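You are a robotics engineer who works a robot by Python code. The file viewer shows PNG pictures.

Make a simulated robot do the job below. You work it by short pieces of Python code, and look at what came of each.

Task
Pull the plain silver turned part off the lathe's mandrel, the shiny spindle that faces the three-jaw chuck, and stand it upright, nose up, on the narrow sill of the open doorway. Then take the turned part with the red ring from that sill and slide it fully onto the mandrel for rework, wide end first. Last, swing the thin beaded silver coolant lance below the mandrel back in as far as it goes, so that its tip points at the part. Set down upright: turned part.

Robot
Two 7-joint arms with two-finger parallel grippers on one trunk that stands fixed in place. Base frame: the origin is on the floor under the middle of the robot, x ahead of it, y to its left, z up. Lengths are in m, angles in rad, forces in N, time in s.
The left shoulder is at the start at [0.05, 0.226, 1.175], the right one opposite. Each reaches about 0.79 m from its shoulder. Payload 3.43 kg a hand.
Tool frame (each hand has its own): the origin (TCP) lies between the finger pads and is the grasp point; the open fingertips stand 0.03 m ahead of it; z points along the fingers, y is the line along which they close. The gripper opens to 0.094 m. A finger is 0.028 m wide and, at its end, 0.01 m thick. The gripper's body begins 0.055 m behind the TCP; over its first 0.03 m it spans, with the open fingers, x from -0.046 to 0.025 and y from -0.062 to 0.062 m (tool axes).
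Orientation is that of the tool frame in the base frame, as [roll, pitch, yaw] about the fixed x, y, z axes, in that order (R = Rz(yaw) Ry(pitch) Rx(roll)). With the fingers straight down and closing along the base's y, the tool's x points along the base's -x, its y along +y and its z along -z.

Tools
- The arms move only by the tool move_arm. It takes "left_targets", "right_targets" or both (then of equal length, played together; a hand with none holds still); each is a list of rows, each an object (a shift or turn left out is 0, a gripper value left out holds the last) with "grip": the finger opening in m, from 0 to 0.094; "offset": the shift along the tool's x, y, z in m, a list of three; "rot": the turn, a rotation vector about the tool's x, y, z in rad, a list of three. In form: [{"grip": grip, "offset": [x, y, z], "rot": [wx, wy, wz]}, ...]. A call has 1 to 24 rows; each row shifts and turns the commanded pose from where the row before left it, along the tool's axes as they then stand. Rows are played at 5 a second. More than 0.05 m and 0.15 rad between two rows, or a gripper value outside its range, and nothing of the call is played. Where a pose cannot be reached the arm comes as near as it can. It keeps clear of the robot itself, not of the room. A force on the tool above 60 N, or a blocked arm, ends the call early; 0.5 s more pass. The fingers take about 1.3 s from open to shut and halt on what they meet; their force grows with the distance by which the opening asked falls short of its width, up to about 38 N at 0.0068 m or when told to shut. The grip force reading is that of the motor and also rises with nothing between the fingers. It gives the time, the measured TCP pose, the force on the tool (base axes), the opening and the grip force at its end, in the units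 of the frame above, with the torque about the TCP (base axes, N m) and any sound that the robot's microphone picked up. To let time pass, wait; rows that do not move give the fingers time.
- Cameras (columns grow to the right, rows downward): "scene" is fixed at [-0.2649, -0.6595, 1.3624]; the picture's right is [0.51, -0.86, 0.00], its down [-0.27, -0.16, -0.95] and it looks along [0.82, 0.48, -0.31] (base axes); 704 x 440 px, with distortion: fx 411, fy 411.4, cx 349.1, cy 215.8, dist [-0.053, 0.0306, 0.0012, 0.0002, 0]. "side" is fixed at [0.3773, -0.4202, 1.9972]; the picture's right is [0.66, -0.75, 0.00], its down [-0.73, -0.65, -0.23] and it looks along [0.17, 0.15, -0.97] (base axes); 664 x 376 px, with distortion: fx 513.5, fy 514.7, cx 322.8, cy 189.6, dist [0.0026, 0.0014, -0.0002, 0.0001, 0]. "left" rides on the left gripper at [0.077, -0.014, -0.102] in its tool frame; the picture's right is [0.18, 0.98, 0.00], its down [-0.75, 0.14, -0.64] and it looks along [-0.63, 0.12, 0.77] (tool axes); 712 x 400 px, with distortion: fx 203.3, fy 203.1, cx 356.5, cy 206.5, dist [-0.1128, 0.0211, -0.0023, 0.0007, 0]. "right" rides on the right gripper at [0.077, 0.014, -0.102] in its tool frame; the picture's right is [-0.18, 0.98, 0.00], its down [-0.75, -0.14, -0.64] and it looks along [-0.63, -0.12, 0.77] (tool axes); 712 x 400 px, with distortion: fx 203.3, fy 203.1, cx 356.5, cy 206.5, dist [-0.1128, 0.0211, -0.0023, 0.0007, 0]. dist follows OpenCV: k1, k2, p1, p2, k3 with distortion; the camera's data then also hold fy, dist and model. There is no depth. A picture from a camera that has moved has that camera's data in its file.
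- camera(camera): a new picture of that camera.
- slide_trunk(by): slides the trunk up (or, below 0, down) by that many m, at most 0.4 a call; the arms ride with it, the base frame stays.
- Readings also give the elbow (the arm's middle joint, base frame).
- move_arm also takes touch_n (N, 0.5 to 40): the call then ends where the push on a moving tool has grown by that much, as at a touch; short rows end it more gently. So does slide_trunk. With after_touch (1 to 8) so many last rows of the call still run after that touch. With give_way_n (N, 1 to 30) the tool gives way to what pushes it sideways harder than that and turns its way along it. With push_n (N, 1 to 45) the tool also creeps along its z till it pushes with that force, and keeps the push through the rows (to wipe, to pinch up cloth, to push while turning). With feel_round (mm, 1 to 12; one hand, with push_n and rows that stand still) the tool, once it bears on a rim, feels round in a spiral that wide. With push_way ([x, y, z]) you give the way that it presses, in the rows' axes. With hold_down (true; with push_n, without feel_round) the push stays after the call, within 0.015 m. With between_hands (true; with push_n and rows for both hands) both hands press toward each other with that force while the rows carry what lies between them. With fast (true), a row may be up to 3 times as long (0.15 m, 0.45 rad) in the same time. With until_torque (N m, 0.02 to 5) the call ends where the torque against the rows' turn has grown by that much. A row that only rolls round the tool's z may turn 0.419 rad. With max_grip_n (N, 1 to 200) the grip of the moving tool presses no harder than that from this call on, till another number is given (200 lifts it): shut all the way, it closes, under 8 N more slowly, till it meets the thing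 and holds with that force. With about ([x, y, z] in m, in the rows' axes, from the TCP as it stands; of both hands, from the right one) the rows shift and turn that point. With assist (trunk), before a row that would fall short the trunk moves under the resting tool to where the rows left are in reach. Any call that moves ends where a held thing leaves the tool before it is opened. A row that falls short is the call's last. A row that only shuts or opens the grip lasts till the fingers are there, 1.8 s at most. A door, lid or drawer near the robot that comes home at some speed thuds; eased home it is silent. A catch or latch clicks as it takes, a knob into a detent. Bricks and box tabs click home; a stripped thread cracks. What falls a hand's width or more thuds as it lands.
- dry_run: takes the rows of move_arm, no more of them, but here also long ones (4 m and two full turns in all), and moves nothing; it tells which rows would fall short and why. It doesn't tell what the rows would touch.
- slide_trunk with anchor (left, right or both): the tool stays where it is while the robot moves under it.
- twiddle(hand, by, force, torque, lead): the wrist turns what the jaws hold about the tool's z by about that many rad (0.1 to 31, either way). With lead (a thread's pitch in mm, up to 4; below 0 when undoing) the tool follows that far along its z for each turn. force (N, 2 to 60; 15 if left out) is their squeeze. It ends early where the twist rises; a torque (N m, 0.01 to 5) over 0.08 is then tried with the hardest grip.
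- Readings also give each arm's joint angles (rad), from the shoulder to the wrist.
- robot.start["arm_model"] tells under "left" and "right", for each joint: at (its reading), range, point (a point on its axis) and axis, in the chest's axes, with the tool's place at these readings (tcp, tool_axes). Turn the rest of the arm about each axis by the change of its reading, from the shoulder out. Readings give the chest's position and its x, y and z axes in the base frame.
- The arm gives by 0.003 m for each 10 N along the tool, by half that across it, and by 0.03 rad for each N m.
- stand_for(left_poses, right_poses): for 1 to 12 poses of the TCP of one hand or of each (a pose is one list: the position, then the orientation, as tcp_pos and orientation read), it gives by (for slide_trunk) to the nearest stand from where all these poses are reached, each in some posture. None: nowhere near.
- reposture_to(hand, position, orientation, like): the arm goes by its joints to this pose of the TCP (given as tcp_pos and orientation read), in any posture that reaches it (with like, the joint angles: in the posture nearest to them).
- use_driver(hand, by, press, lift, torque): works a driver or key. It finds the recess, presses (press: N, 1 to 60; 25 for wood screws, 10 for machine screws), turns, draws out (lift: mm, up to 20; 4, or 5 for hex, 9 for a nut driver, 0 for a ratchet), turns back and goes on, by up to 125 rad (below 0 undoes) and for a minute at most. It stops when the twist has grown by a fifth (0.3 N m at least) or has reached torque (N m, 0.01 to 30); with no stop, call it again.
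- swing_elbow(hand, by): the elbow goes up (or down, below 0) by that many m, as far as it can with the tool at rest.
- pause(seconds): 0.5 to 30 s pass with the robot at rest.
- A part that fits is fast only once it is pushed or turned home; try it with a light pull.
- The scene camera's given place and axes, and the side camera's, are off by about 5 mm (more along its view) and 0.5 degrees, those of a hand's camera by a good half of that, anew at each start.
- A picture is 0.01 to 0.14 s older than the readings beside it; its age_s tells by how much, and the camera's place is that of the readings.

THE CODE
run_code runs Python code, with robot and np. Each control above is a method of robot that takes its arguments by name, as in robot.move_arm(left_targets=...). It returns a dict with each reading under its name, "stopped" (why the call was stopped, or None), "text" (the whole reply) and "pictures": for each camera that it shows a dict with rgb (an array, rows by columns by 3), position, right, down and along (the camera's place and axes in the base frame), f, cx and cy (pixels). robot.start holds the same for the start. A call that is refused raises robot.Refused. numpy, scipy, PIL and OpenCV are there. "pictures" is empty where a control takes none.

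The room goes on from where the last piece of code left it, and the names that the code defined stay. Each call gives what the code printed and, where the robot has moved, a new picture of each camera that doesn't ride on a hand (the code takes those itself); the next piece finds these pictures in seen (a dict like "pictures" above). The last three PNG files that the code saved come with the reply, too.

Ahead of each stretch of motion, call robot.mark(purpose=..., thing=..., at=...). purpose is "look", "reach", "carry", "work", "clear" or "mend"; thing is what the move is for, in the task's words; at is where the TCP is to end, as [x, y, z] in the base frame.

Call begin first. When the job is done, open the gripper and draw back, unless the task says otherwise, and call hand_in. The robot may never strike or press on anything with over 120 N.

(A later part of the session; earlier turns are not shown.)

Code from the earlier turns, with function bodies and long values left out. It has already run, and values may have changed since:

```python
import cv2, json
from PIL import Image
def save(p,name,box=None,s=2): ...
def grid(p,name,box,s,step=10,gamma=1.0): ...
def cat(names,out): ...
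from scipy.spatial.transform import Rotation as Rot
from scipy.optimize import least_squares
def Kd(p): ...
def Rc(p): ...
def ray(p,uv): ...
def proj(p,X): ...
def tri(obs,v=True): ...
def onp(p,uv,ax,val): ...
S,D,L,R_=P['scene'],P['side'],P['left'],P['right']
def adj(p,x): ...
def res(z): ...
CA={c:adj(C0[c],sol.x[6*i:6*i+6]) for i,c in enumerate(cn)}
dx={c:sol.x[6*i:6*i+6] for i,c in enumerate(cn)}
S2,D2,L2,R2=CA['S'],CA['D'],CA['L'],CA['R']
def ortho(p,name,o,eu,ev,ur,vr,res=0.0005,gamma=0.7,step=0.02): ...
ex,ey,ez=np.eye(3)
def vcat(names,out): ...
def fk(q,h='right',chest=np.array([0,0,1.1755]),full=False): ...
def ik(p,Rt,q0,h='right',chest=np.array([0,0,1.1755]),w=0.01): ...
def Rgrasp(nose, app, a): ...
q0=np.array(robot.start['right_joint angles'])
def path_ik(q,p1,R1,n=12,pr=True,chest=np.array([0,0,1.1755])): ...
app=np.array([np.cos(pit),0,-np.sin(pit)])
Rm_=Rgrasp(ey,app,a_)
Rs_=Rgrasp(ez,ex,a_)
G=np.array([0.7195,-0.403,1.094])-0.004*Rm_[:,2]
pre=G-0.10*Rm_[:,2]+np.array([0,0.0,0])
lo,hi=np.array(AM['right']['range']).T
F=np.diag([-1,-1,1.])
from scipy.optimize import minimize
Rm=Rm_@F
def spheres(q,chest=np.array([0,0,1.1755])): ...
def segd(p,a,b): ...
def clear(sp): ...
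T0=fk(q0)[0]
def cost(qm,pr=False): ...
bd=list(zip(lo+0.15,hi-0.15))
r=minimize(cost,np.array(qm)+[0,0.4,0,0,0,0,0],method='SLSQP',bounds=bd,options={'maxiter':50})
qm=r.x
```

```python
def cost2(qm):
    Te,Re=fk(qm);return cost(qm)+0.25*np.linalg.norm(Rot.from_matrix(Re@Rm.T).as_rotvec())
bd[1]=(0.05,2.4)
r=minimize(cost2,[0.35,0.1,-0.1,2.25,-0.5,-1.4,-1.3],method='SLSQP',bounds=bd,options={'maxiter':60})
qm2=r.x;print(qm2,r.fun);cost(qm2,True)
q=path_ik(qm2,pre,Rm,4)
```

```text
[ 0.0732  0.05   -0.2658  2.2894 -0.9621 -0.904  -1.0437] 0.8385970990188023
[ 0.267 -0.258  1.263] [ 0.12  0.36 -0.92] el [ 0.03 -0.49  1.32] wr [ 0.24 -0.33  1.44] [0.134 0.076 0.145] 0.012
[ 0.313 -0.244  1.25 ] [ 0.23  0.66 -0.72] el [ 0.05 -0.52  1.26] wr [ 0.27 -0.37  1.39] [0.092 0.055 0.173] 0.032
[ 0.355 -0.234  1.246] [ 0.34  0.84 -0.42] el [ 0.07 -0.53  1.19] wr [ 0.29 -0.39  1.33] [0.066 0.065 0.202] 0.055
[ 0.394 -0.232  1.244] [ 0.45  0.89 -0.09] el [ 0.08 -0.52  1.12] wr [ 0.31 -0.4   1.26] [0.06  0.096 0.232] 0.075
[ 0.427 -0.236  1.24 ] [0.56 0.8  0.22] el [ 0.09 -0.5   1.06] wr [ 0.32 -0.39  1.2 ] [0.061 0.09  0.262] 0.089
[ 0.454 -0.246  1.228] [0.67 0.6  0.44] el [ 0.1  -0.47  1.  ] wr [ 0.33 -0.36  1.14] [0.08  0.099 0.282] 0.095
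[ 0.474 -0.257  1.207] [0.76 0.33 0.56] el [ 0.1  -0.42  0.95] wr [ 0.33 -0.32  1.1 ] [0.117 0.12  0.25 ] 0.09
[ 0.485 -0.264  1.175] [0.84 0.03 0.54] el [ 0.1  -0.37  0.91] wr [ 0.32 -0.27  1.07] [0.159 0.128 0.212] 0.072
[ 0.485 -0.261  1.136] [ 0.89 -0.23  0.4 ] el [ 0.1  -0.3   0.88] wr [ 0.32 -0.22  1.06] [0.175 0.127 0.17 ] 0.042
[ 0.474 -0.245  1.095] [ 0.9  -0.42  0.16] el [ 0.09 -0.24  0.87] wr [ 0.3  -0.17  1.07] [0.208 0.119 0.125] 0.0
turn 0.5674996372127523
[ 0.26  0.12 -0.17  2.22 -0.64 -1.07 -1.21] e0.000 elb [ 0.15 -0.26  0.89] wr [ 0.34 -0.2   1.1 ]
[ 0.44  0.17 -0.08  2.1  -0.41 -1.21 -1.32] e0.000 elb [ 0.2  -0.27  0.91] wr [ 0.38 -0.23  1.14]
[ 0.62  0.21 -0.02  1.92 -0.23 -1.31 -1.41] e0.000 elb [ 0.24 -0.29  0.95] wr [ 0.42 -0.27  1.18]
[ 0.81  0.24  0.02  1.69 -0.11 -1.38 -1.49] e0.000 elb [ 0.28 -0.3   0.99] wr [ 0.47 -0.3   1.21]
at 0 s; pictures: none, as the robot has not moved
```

```python
def rpy(Rm): return Rot.from_matrix(Rm).as_euler('xyz')
last=robot.start
def pose(r=None):
    r=r or last
    return np.array(r['right_tcp_pos']),Rot.from_euler('xyz',r['right_orientation']).as_matrix()
def show(r):
    global last;last=r
    print('stopped:',r['stopped'],'t',r['clock'])
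    for k in r:
        if k.startswith('right') or 'sound' in k or k=='chest position': print('  ',k,r[k])
HP=[]
def hand():
    r=robot.camera(camera='right');p=r['pictures']['right'];p['pose']=pose();HP.append(p);return p
Te,Re=fk(qm2)
robot.mark(purpose='reach',thing='plain silver turned part',at=G.tolist())
r=robot.reposture_to(hand='right',position=Te.tolist(),orientation=rpy(Re).tolist(),like=qm2.tolist())
show(r);print(r['text'][:200])
save(hand(),'r.png')
```

```text
stopped: None t 5.4
   right_tcp_pos [0.4747, -0.2445, 1.0957]
   right_orientation [-1.413, -0.151, -2.033]
   right_wrist_force [-1.0, -0.2, 0.0]
   right_ft_torque [-0.01, -0.01, 0.03]
   right_width 0.094
   right_grasp_force 0.0
   right_joint angles [1.541, 0.845, -1.986, 2.288, -0.358, -1.963, 0.119]
   right_elbow [0.2642, -0.439, 1.1625]
   chest position [-0.0001, -0.0003, 1.1755]
clock: 5.4
left_tcp_pos: [0.3416, -0.052, 1.3089]
left_orientation: [-3.141, -0.002, -3.141]
left_wrist_force: [0.2, 0.5, 0.3]
left_ft_torque: [0.02, -0.01, -0.01]
left_width: 0.0938
left_grasp_force:
at 5 s; pictures: scene, side, r.png
```

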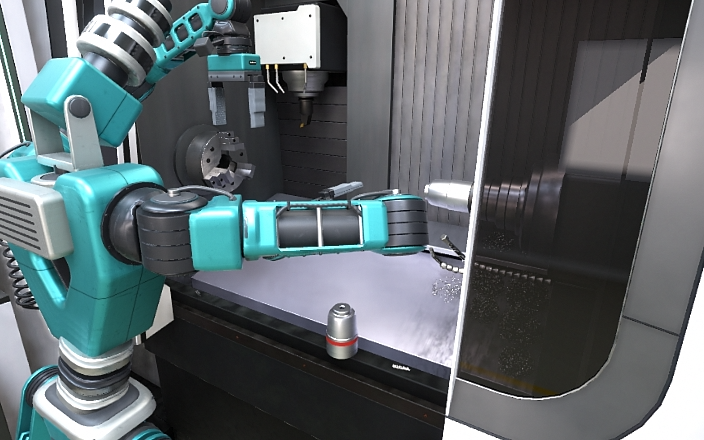

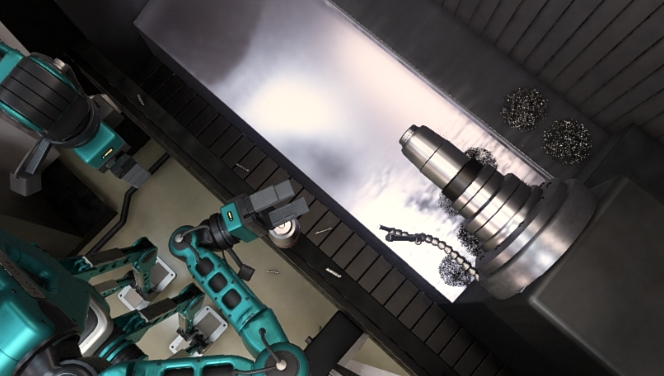

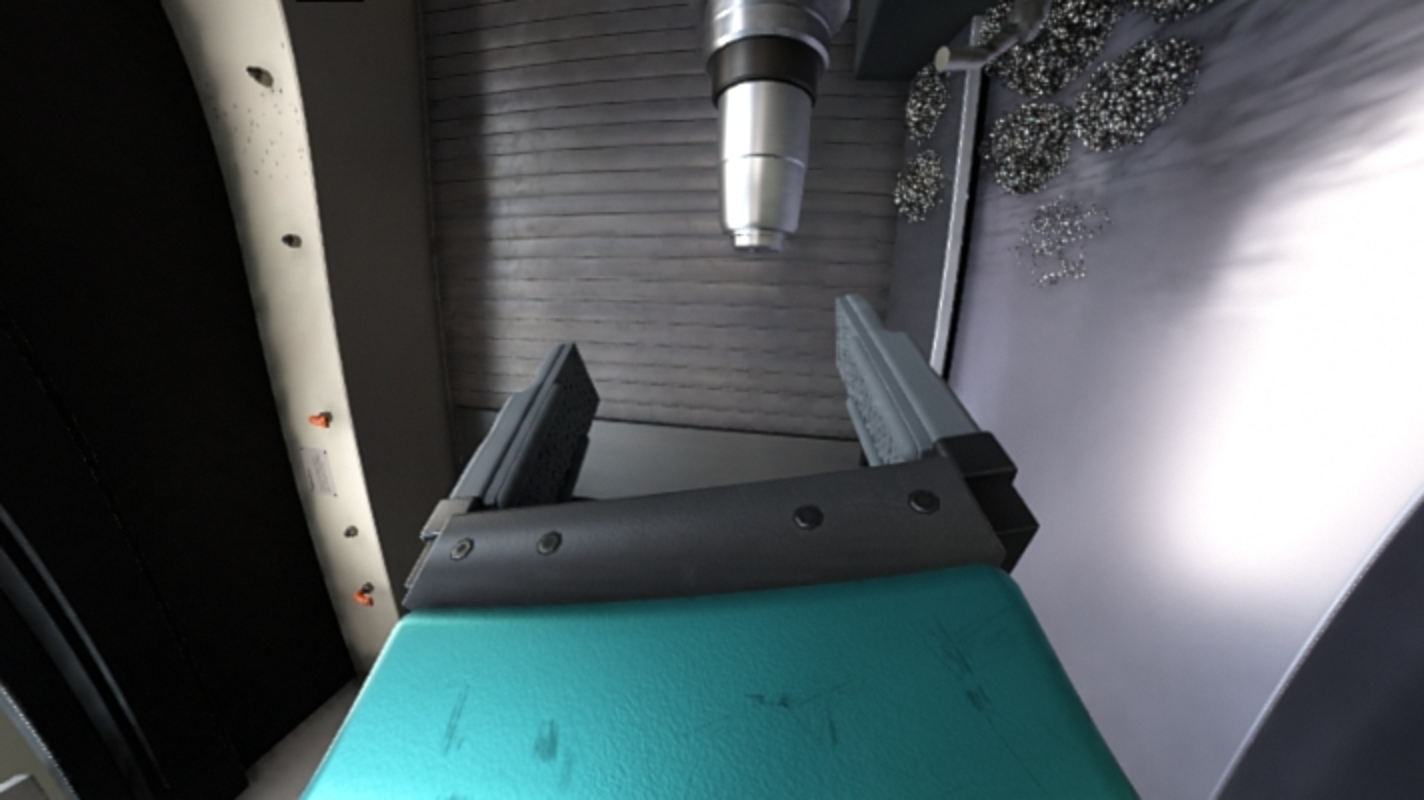

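```python
# hand camera mount correction, in tool axes
R0t=pose(robot.start)[1]
hc=np.r_[R0t.T@dx['R'][:3],R0t.T@dx['R'][3:]]
def hadj(p,hc_=None):
    h=hc if hc_ is None else hc_
    Rt=p['pose'][1];return adj(p,np.r_[Rt@h[:3],Rt@h[3:]])
prof=[(0,0.0375),(0.054,0.0375),(0.056,0.035),(0.104,0.032),(0.108,0.022),(0.119,0.022)]
def rings(base,ax,prof=prof,n=60):
    ax=np.array(ax,float);u=np.cross(ax,[1,0.01,0.02]);u/=np.linalg.norm(u);v=np.cross(ax,u);t=np.linspace(0,2*np.pi,n)
    return [np.array(base)+h*ax+r*(np.outer(np.cos(t),u)+np.outer(np.sin(t),v)) for h,r in prof]
def overlay(p,name,box,s,curves,gamma=0.8,step=20):
    grid(p,name,box,s,step=step,gamma=gamma);im=np.array(Image.open(name))
    for c in curves:
        uv=(proj(p,c)-box[:2]+0.5)*s
        for x,y in uv: cv2.circle(im,(int(x),int(y)),1,(255,0,255),-1)
    Image.fromarray(im).save(name)
overlay(hadj(HP[0]),'a.png',(320,0,540,150),6,rings([0.7195,-0.44,1.094],ey))
def rows_to(wps,start=None,v=0.04,w=0.12,ease=True):
    # wps: list of (p,R[,grip]); straight pieces between them
    p,Rr=start or pose();rows=[]
    for wp in wps:
        p1,R1=np.array(wp[0],float),wp[1];rv=Rot.from_matrix(Rr.T@R1).as_rotvec()
        n=max(1,int(np.ceil(max(np.linalg.norm(p1-p)/v,np.linalg.norm(rv)/w)-1e-6)))
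        dp=(p1-p)/n
        for i in range(n):
            row={'offset':(Rr.T@dp).tolist(),'rot':(rv/n).tolist()}
            if len(wp)>2: row['grip']=wp[2]
            rows.append(row);Rr=Rr@Rot.from_rotvec(rv/n).as_matrix()
        p=p1
    return rows
rows=rows_to([(pre,Rm)])
print(len(rows));print(robot.dry_run(right_targets=rows)['text'])
qn=np.array(last['right_joint angles'])
q=path_ik(qn,pre,Rm,5);q=path_ik(q,G,Rm,2)
```

```text
6
every row is in reach
turn 0.5682044223815916
[ 1.6   0.94 -1.92  2.24 -0.19 -1.75  0.1 ] e0.000 elb [ 0.24 -0.46  1.17] wr [ 0.33 -0.19  1.09]
[ 1.66  1.   -1.86  2.16 -0.01 -1.55  0.05] e0.000 elb [ 0.23 -0.47  1.19] wr [ 0.36 -0.22  1.12]
[ 1.72  1.04 -1.82  2.04  0.17 -1.37 -0.05] e0.000 elb [ 0.22 -0.48  1.2 ] wr [ 0.4  -0.24  1.15]
[ 1.76  1.03 -1.79  1.88  0.36 -1.22 -0.18] e0.000 elb [ 0.22 -0.48  1.2 ] wr [ 0.43 -0.27  1.18]
[ 1.8   1.   -1.76  1.69  0.58 -1.1  -0.36] e0.000 elb [ 0.23 -0.47  1.21] wr [ 0.47 -0.3   1.21]
turn 1.6422682890380528e-05
[ 1.74  0.91 -1.77  1.46  0.57 -0.96 -0.39] e0.000 elb [ 0.25 -0.45  1.21] wr [ 0.51 -0.32  1.19]
[ 1.68  0.8  -1.78  1.2   0.6  -0.81 -0.44] e0.000 elb [ 0.28 -0.43  1.2 ] wr [ 0.55 -0.34  1.17]
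at 5 s; pictures: scene, side, a.png
```

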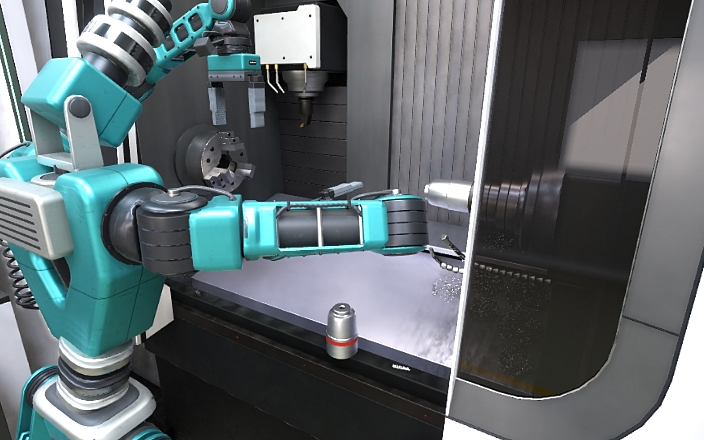

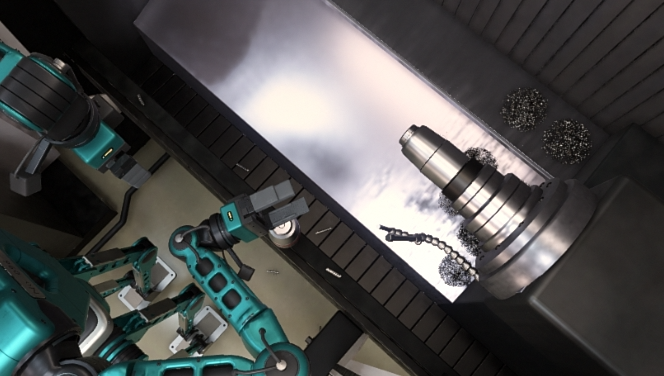

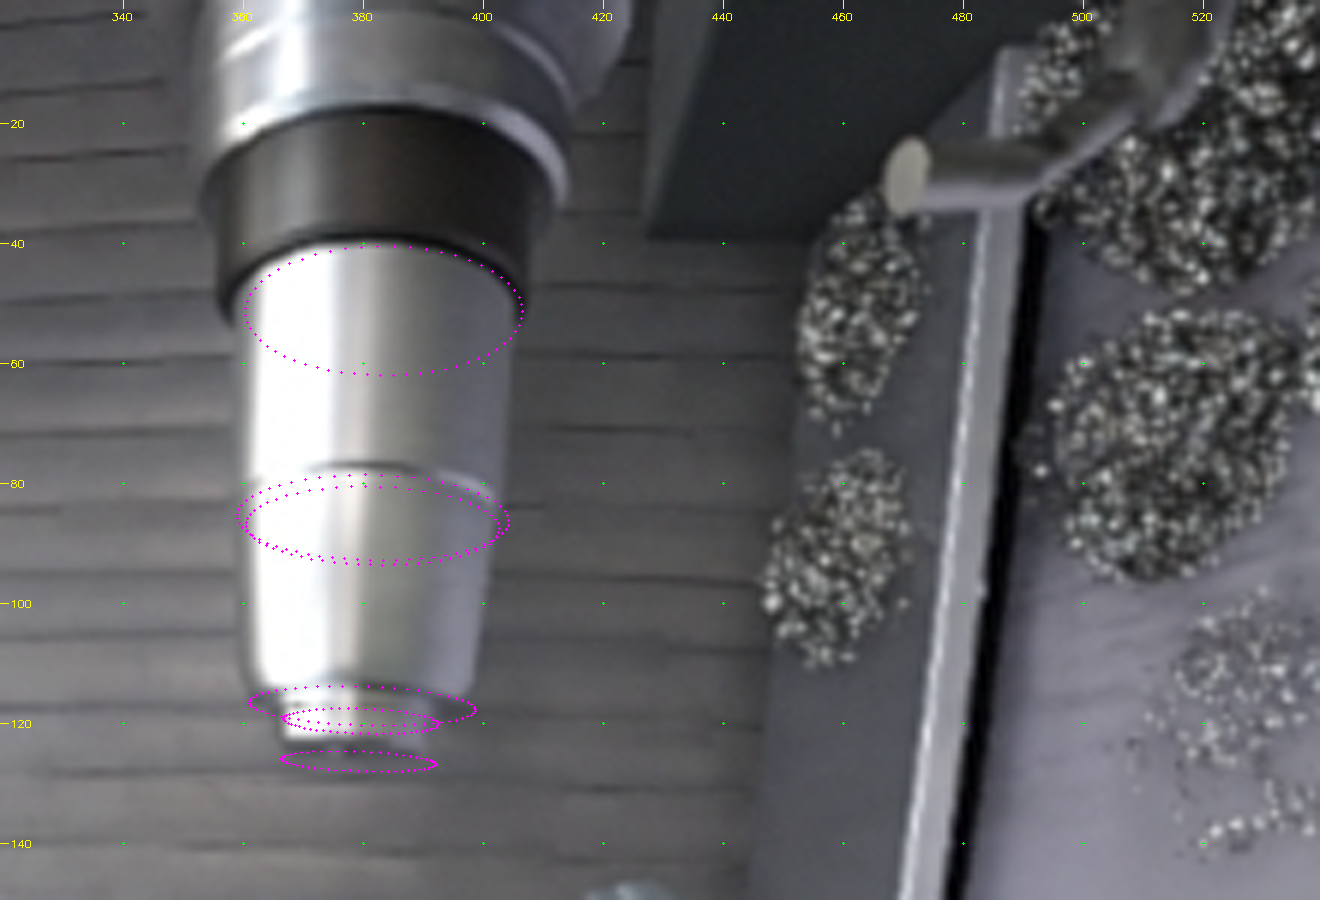

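```python
r=robot.move_arm(right_targets=rows);show(r)
p=hand();save(p,'r.png')
overlay(hadj(p),'a.png',(280,20,540,220),5,rings([0.7195,-0.44,1.094],ey))
```

```text
stopped: None t 7.1
   right_tcp_pos [0.6319, -0.3691, 1.1366]
   right_orientation [-1.984, -0.14, -1.888]
   right_wrist_force [-0.1, 0.0, 0.5]
   right_ft_torque [0.02, 0.02, 0.01]
   right_width 0.094
   right_grasp_force 0.0
   right_joint angles [1.796, 1.002, -1.756, 1.684, 0.581, -1.094, -0.372]
   right_elbow [0.2261, -0.4682, 1.2115]
   right joints allow a turn about the tool's z of [5.061, -2.967]
   chest position [-0.0001, 0.0003, 1.175]
at 7 s; pictures: scene, side, r.png, a.png
```

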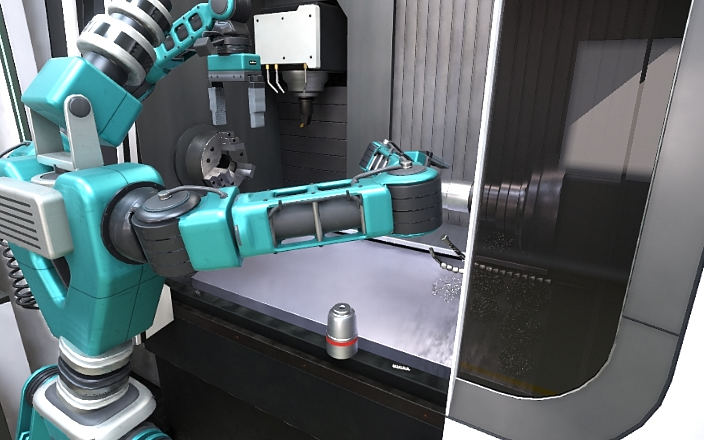

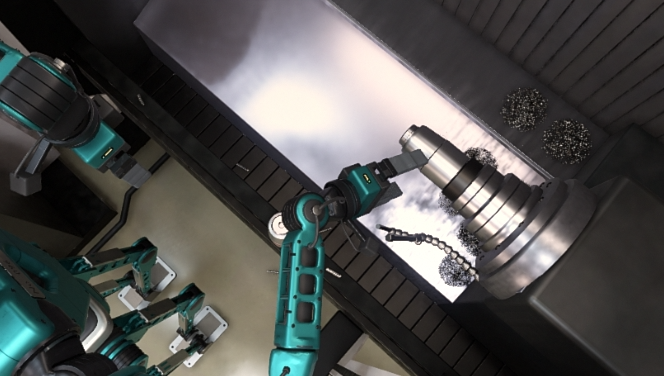

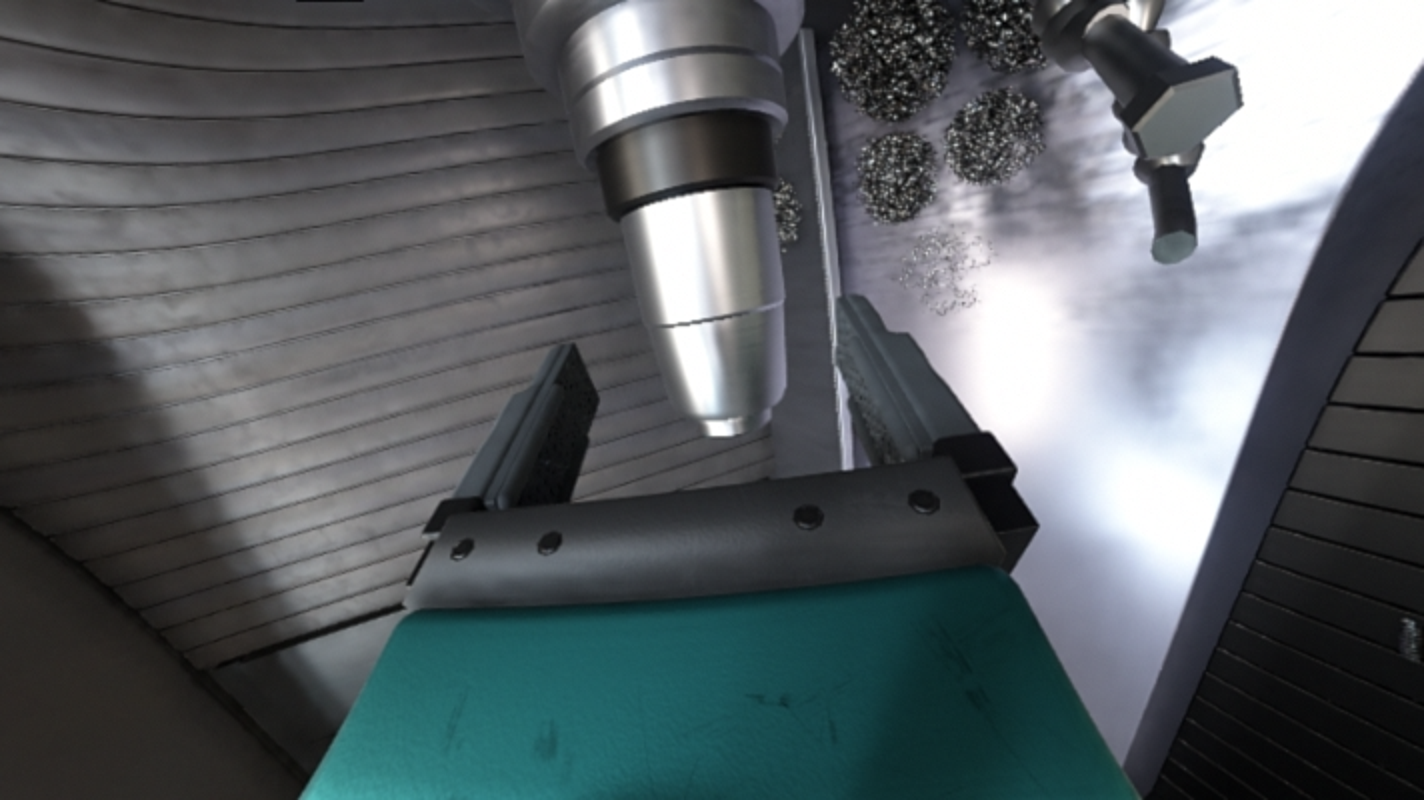

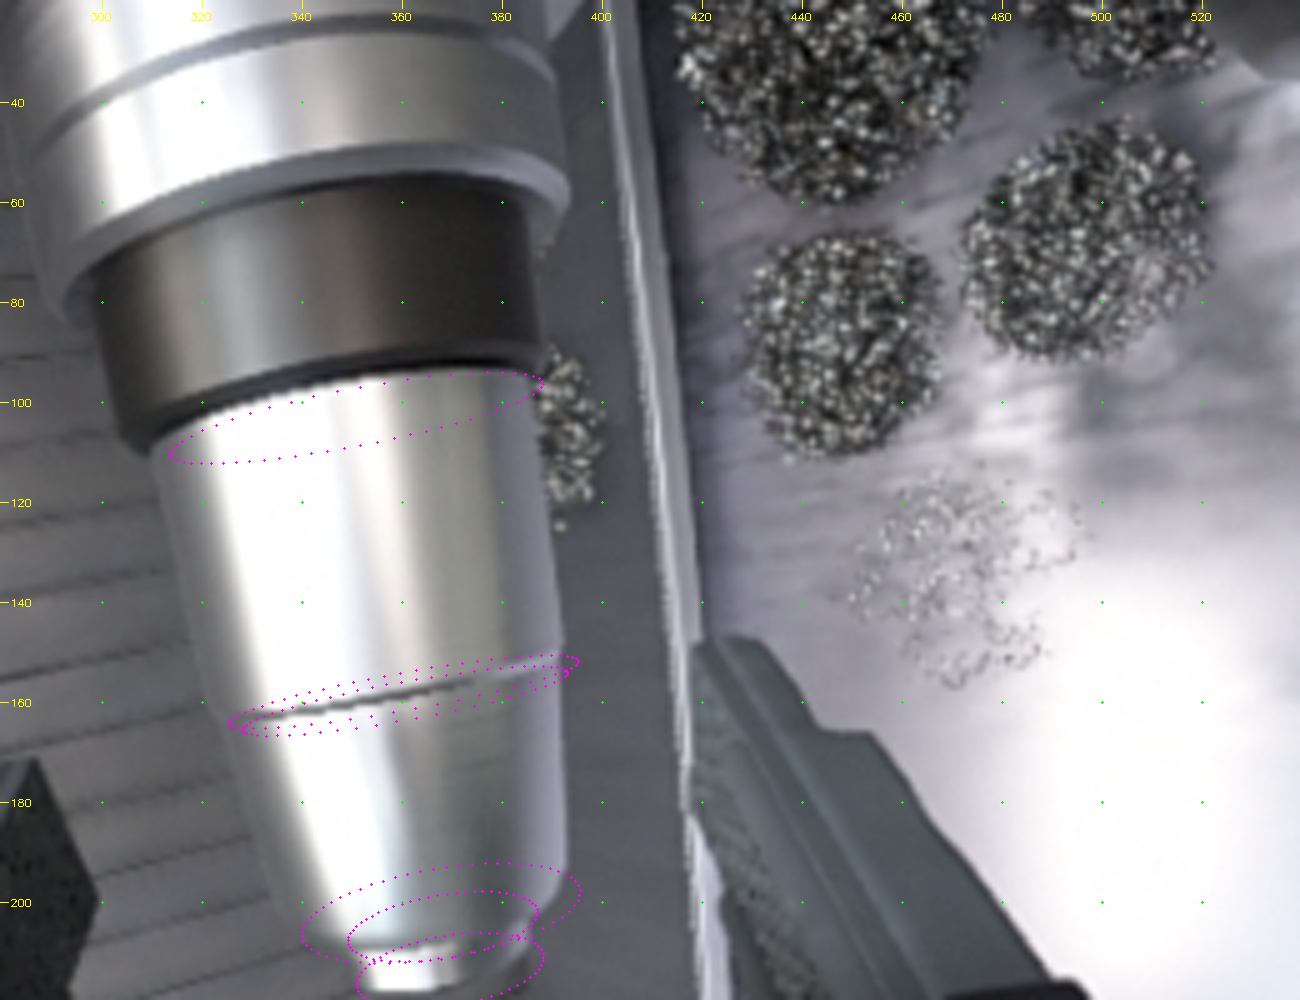

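```python
from scipy.ndimage import map_coordinates, gaussian_filter
def edge_near(p,uv,nrm,rad=4,sign=0):
    g=gaussian_filter(np.asarray(p['rgb'],float).mean(2),0.6);g=np.log(g+15)
    ts=np.arange(-rad,rad+0.01,0.1);tg=np.array([-nrm[1],nrm[0]]);pr=0
    for k in (-1.5,-0.5,0.5,1.5):
        q=uv+np.outer(ts,nrm)+k*tg;pr=pr+map_coordinates(g,[q[:,1],q[:,0]],order=3)
    d=np.gradient(pr);d=np.abs(d) if sign==0 else sign*d
    i=np.argmax(d);return uv+ts[i]*nrm,d[i]
def sil(p,base,ax,h,r,side):
    c=np.array(base)+h*np.array(ax);v=p['position']-c;v=v-(v@ax)*ax;D_=np.linalg.norm(v);v/=D_;w=np.cross(ax,v)
    ca=r/D_;return c+r*(ca*v+side*np.sqrt(1-ca*ca)*w)
def sil_edges(p,base,ax,hs,r,rad=4):
    out=[]
    for h in hs:
        rr=r(h) if callable(r) else r
        for s in(-1,1):
            a,b=proj(p,[sil(p,base,ax,h,rr,s),sil(p,base,ax,h+0.002,rr,s)]);t=(b-a)/np.linalg.norm(b-a)
            uv,st=edge_near(p,a,np.array([-t[1],t[0]]),rad);out.append((uv,s,h,st))
    return out
def linedist(p,uv,base,ax):
    o,d=ray(p,uv);n=np.cross(d,ax);n/=np.linalg.norm(n);return abs((o-base)@n)
b0=np.array([0.7205,-0.44,1.0962])
E=[]
for p,rad in [(hadj(HP[0]),2),(hadj(HP[1]),2),(D2,2)]:
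    e=sil_edges(p,b0,ey,np.arange(0.008,0.05,0.006),0.0375,rad)
    print([ (x[1],round((linedist(p,x[0],b0,ey))*1000,1)) for x in e]);E.append((p,e))
def f(x):
    return np.array([linedist(p,uv,np.array([x[0],-0.44,x[1]]),ey)-x[2] for p,e in E for uv,s,h,st in e])*1000
s=least_squares(f,[0.7205,1.096,0.0375],loss='soft_l1',f_scale=0.3);print(s.x,s.fun.round(1))
print(tri([(CA['S'],(443.5,237)),(CA['D'],(388.5,237.5)),(hadj(HP[1]),(592,54))]))
print(tri([(CA['S'],(430,248)),(CA['D'],(380.5,226.5)),(hadj(HP[1]),(587.5,123)),(hadj(HP[0]),(471,29))]))
```

```text
[(-1, np.float64(37.8)), (1, np.float64(34.2)), (-1, np.float64(37.5)), (1, np.float64(34.2)), (-1, np.float64(37.7)), (1, np.float64(34.2)), (-1, np.float64(37.5)), (1, np.float64(34.2)), (-1, np.float64(37.8)), (1, np.float64(34.2)), (-1, np.float64(37.5)), (1, np.float64(34.2)), (-1, np.float64(37.5)), (1, np.float64(34.2))]
[(-1, np.float64(39.2)), (1, np.float64(39.1)), (-1, np.float64(37.8)), (1, np.float64(38.8)), (-1, np.float64(39.1)), (1, np.float64(38.8)), (-1, np.float64(37.5)), (1, np.float64(39.1)), (-1, np.float64(37.6)), (1, np.float64(39.1)), (-1, np.float64(37.5)), (1, np.float64(39.1)), (-1, np.float64(37.5)), (1, np.float64(38.9))]
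[(-1, np.float64(40.0)), (1, np.float64(34.7)), (-1, np.float64(40.2)), (1, np.float64(34.7)), (-1, np.float64(40.2)), (1, np.float64(34.2)), (-1, np.float64(40.0)), (1, np.float64(34.3)), (-1, np.float64(40.0)), (1, np.float64(34.2)), (-1, np.float64(40.0)), (1, np.float64(34.2)), (-1, np.float64(40.0)), (1, np.float64(34.3))]
[0.7177 1.0959 0.0371] [ 0.3 -3.1 -0.  -3.1  0.1 -3.1 -0.  -3.1  0.3 -3.1 -0.  -3.1 -0.  -3.1  0.4  2.7 -1.   2.4  0.2  2.4 -1.3  2.8 -1.2  2.8 -1.3  2.8 -1.3  2.6  0.1
  0.3  0.3  0.3  0.3 -0.3  0.1 -0.1  0.1 -0.3  0.1 -0.3  0.1 -0.1]
[ 0.5593 -0.4254  1.0419] [array([ 0.3, -0.2]), array([0.8, 0. ]), array([4., 3.])]
[ 0.5593 -0.4254  1.0419]
[ 0.5704 -0.396   1.0053] [array([ 1.4, -0. ]), array([-1.5, -0.7]), array([-0.5,  0.2]), array([ 0.4, -0.5])]
[ 0.5704 -0.396   1.0053]
at 7 s; pictures: none, as the robot has not moved
```

```python
def edge_near(p,uv,nrm,rad=4,sign=0):
    if 'g' not in p: p['g']=gaussian_filter(np.asarray(p['rgb'],float).mean(2),0.5)
    g=p['g']
    ts=np.arange(-rad,rad+0.01,0.05);tg=np.array([-nrm[1],nrm[0]]);pr=0
    q=np.concatenate([uv+np.outer(ts,nrm)+k*tg for k in (-1.5,-0.5,0.5,1.5)])
    pr=map_coordinates(g,[q[:,1],q[:,0]],order=3).reshape(4,-1).mean(0)
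    d=np.gradient(pr)/0.05;d=np.abs(d) if sign==0 else sign*d
    pk=[i for i in range(1,len(d)-1) if d[i]>=d[i-1] and d[i]>d[i+1]]
    if not pk: return uv,0
    i=max(pk,key=lambda i:d[i]);return uv+ts[i]*nrm,d[i]
b0=np.array([0.7178,-0.44,1.0972])
E=[]
for p,rad in [(hadj(HP[0]),1.2),(hadj(HP[1]),1.5),(D2,1.5)]:
    e=[x for x in sil_edges(p,b0,ey,np.arange(0.008,0.05,0.006),0.038,rad) if x[3]>3]
    print([ (x[1],float(round((linedist(p,x[0],b0,ey))*1000,1))) for x in e]);E.append((p,e))
s=least_squares(f,[0.7205,1.096,0.0375],loss='soft_l1',f_scale=0.3);print(s.x,s.fun.round(1))
```

```text
[(-1, 38.6), (-1, 38.2), (-1, 38.5), (-1, 38.2), (-1, 38.3), (-1, 38.3), (-1, 38.4)]
[(-1, 38.7), (1, 38.5), (-1, 37.1), (1, 38.3), (-1, 38.5), (1, 38.3), (-1, 36.9), (1, 38.6), (-1, 37.0), (1, 38.6), (-1, 36.8), (1, 38.6), (-1, 36.9), (1, 38.4)]
[(-1, 38.2), (1, 37.3), (-1, 38.4), (1, 37.3), (-1, 38.3), (1, 37.0), (-1, 38.2), (1, 37.1), (-1, 38.3), (1, 36.9), (-1, 38.2), (1, 37.0), (-1, 38.3), (1, 37.1)]
[0.7172 1.0975 0.0379] [ 1.   0.6  0.8  0.5  0.7  0.7  0.7  0.7  0.4 -0.9  0.2  0.5  0.2 -1.   0.5 -1.   0.4 -1.2  0.5 -1.1  0.3 -0.2 -0.2 -0.  -0.2 -0.1 -0.5 -0.2 -0.4
 -0.1 -0.6 -0.2 -0.5 -0.1 -0.4]
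at 7 s; pictures: none, as the robot has not moved
```

```python
AX=np.array([0.7172,-0.44,1.0972])
G=AX+0.037*ey-0.004*Rm[:,2]
p0,_=pose()
rows=rows_to([(G-0.03*Rm[:,2],Rm),(G-0.01*Rm[:,2],Rm),(G,Rm)],v=0.025)
r=robot.move_arm(right_targets=rows);show(r);print(G,rpy(Rm))
p=hand();save(p,'r.png')
prof=[(0,0.038),(0.054,0.038),(0.056,0.036),(0.104,0.0315),(0.108,0.022),(0.118,0.022)]
overlay(hadj(p),'a.png',(230,0,530,260),4,rings(AX,ey,prof))
```

```text
stopped: None t 8.5
   right_tcp_pos [0.7107, -0.4001, 1.0967]
   right_orientation [-1.981, -0.151, -1.89]
   right_wrist_force [-0.1, -0.3, -0.1]
   right_ft_torque [-0.01, 0.02, 0.06]
   right_width 0.094
   right_grasp_force 0.1
   right_joint angles [1.691, 0.81, -1.789, 1.229, 0.592, -0.819, -0.426]
   right_elbow [0.2728, -0.4302, 1.1948]
   right joints allow a turn about the tool's z of [5.76, -2.967]
   chest position [-0.0006, -0.0002, 1.175]
[ 0.7138 -0.4016  1.0988] [-1.9838 -0.1451 -1.8894]
at 8 s; pictures: scene, side, r.png, a.png
```

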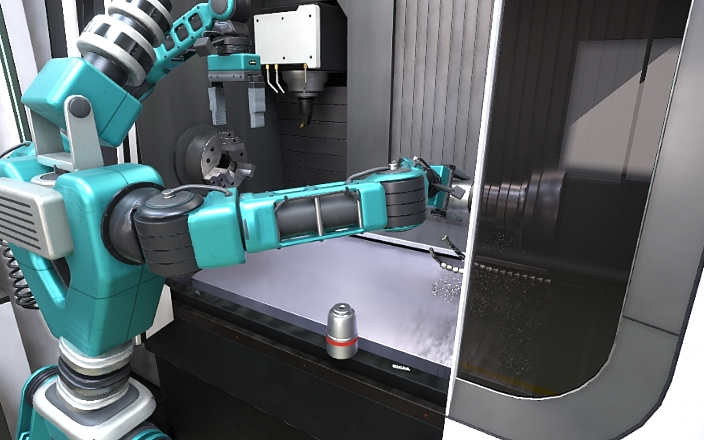

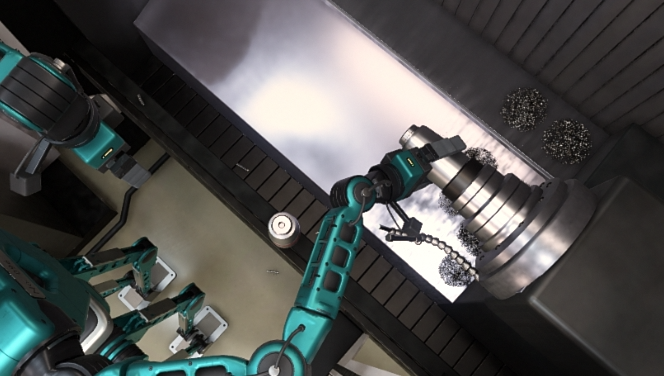

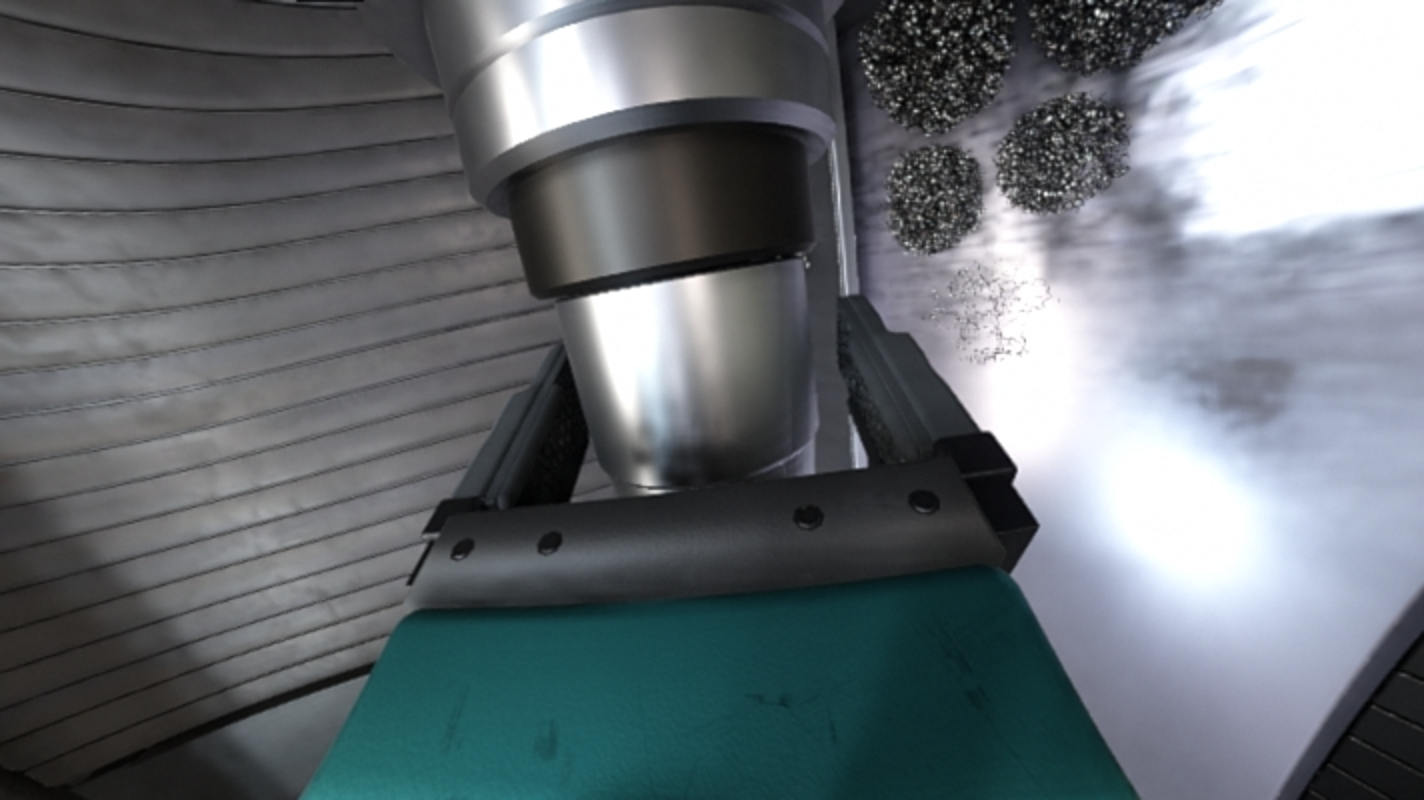

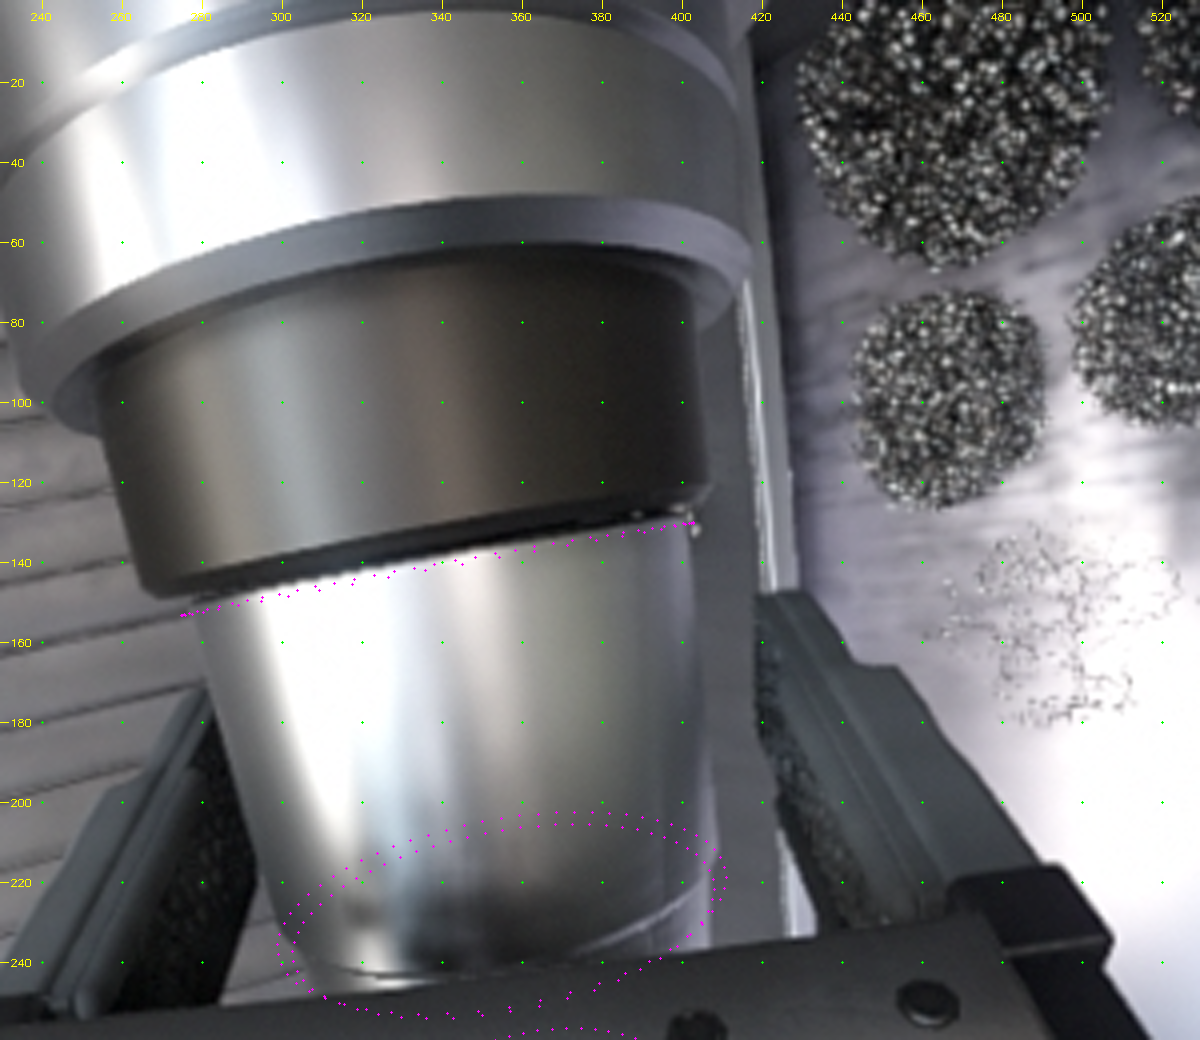

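```python
def tcam(p,h=None):
    # camera in the tool frame
    q=hadj(p,h);T,Rt=p['pose'];q=dict(q);q['position']=Rt.T@(q['position']-T)
    for k in('right','down','along'): q[k]=Rt.T@q[k]
    return q
for p in HP: 
    t=tcam(p,np.zeros(6));print(t['position'],t['right'],t['along'])
t=tcam(HP[2]);print(hc)
for uv in [(286.5,171.5),(418.5,148)]: print(onp(t,uv,2,0.03),onp(tcam(HP[2],np.zeros(6)),uv,2,0.03))
nose_t=Rm.T@ey;app_t=Rm.T@app
def fit_cyl(t,b,ax,r,hs,rad=2.5,fixr=True,pr=True,minst=1.5):
    ax=np.array(ax);u=np.cross(ey,ax);u/=np.linalg.norm(u)
    if u[2]<0:u=-u
    e=[x for x in sil_edges(t,b,ax,hs,r,rad) if x[3]>minst]
    def f(x): return np.array([linedist(t,uv,b+x[0]*ey+x[1]*u,ax)-r for uv,s,h,st in e])*1000
    s=least_squares(f,[0,0],loss='soft_l1',f_scale=0.2,x_scale=0.001)
    if pr: print([(x[1],float(round(v,1))) for x,v in zip(e,s.fun)])
    return b+s.x[0]*ey+s.x[1]*u
T,Rt=HP[2]['pose']
bt=Rt.T@(AX-T);print(bt)
bt=fit_cyl(t,bt,Rt.T@ey,0.038,np.arange(0.005,0.05,0.005));print(bt,T+Rt@bt)
grid(HP[2],'a.png',(200,130,530,320),4,step=10,gamma=0.6)
```

```text
[ 0.0769  0.0163 -0.1011] [-0.1819  0.9833  0.0009] [-0.6313 -0.1175  0.7666]
[ 0.0776  0.0141 -0.103 ] [-0.1836  0.983  -0.0017] [-0.6297 -0.1163  0.7681]
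[ 0.0784  0.0148 -0.1   ] [-0.1838  0.983   0.0001] [-0.6316 -0.1181  0.7662]
[ 0.0017  0.001   0.0004 -0.0022  0.0028 -0.0019]
[ 0.0163 -0.0482  0.03  ] [ 0.0139 -0.05    0.03  ]
[0.017  0.0472 0.03  ] [0.0146 0.0459 0.03  ]
[ 0.0355 -0.003   0.0191]
[(-1, -0.2), (1, 0.4), (-1, -0.2), (1, 0.0), (1, -0.1), (-1, 0.2), (1, -0.1), (-1, -0.0), (1, -0.1), (-1, -0.2), (1, 0.1), (-1, 0.2), (1, -0.0), (-1, 0.2), (1, 0.6), (-1, 0.0), (1, -0.3)]
[ 0.0344 -0.0034  0.0221] [ 0.7203 -0.44    1.0963]
at 8 s; pictures: a.png
```

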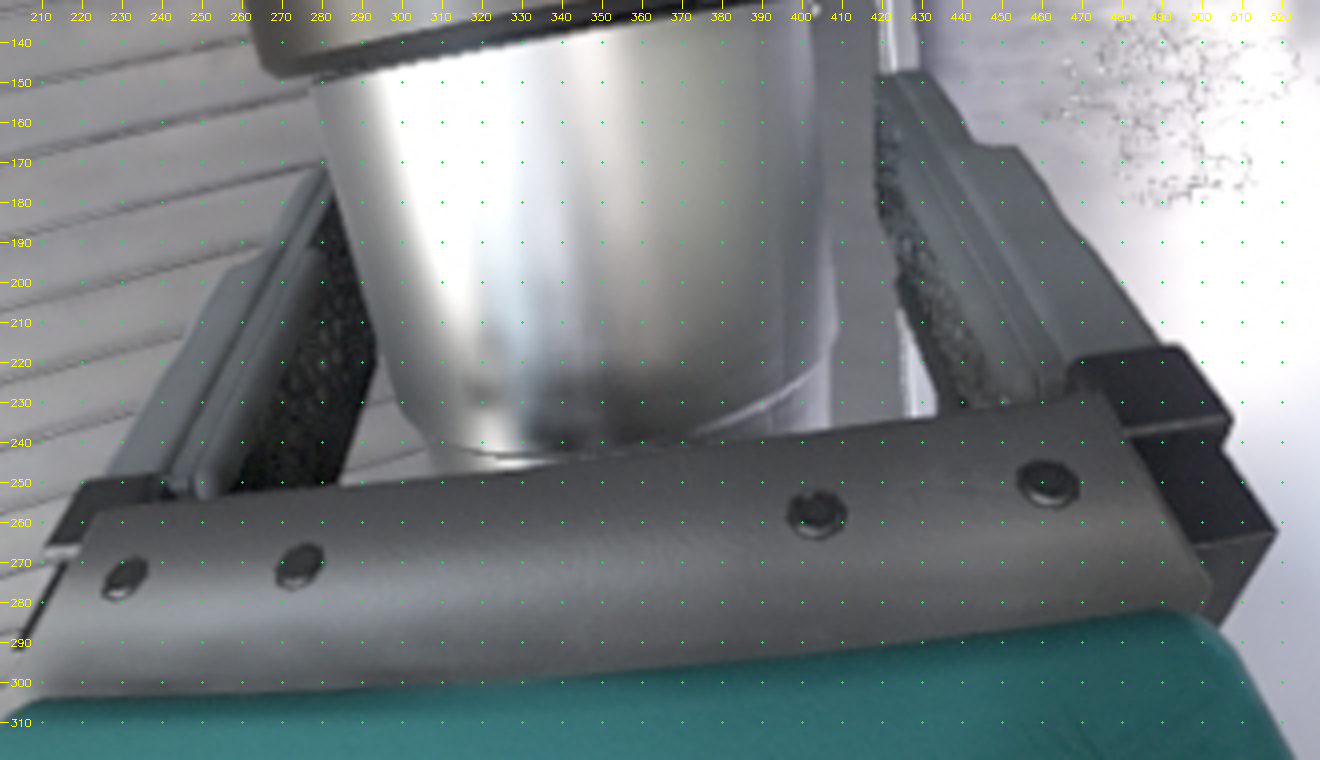

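```python
def hand():
    global last
    r=robot.camera(camera='right');p=r['pictures']['right']
    if 'right_tcp_pos' in r: last=r
    p['pose']=pose();HP.append(p);return p
r=robot.camera(camera='right');print(r['text'])
p=hand();t=tcam(p,np.zeros(6));print(p['position'],HP[2]['position'],t['position'],t['right'],t['along'])
s0=dict(R_);s0['pose']=pose(robot.start);t=tcam(s0,np.zeros(6));print(t['position'],t['right'],t['down'],t['along'])
Tl=np.array(robot.start['left_tcp_pos']);Rl=Rot.from_euler('xyz',robot.start['left_orientation']).as_matrix()
print(Rl.T@(L['position']-Tl),Rl.T@L['right'],Rl.T@L['down'],Rl.T@L['along'])
```

```text
taken
[ 0.5949 -0.4393  1.1345] [ 0.5949 -0.4393  1.1345] [ 0.0784  0.0148 -0.1   ] [-0.1838  0.983   0.0001] [-0.6316 -0.1181  0.7662]
[ 0.0758  0.0134 -0.1027] [-0.1851  0.9827 -0.0005] [-0.753  -0.1422 -0.6425] [-0.6315 -0.1186  0.7663]
[ 0.0772 -0.0149 -0.1012] [ 0.1836  0.983  -0.0022] [-0.7534  0.1393 -0.6426] [-0.6314  0.1197  0.7662]
at 8 s; pictures: none, as the robot has not moved
```

```python
TC={k:v for k,v in tcam(HP[2]).items() if k not in('rgb','g','pose')}
TC['position']=np.array([0.078,0.0163,-0.1012])
def tc(p):
    q=dict(TC);q['rgb']=p['rgb'];return q
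off=np.array([0,-0.003,0])+0.002*app_t
r=robot.move_arm(right_targets=[{'offset':off.tolist(),'grip':0.086},{'grip':0.0},{},{},{}]);show(r)
p=hand();save(p,'r.png');PG=p
bt=fit_cyl(tc(p),np.array([0.035,0,0.019]),nose_t,0.038,np.arange(0.003,0.02,0.003));print(bt)
```

```text
stopped: None t 9.7
   right_tcp_pos [0.7155, -0.4017, 1.099]
   right_orientation [-1.981, -0.151, -1.886]
   right_wrist_force [2.0, 0.2, 1.6]
   right_mean force [2.36, 0.51, 0.94]
   right_ft_torque [0.02, 0.04, -0.03]
   right_width 0.08
   right_grasp_force 38.2
   right_joint angles [1.691, 0.799, -1.787, 1.208, 0.602, -0.81, -0.438]
   right_elbow [0.2752, -0.4295, 1.1992]
   right joints allow a turn about the tool's z of [6.109, -2.967]
   chest position [-0.0003, -0.0001, 1.175]
[(-1, 0.0), (1, -0.4), (-1, 0.1), (1, -0.7), (-1, 0.0), (1, 0.2), (-1, -0.0), (1, 0.1), (-1, 0.0), (1, -0.0), (-1, -0.1), (1, 0.1)]
[0.0351 0.     0.0188]
at 10 s; pictures: scene, side, r.png
```

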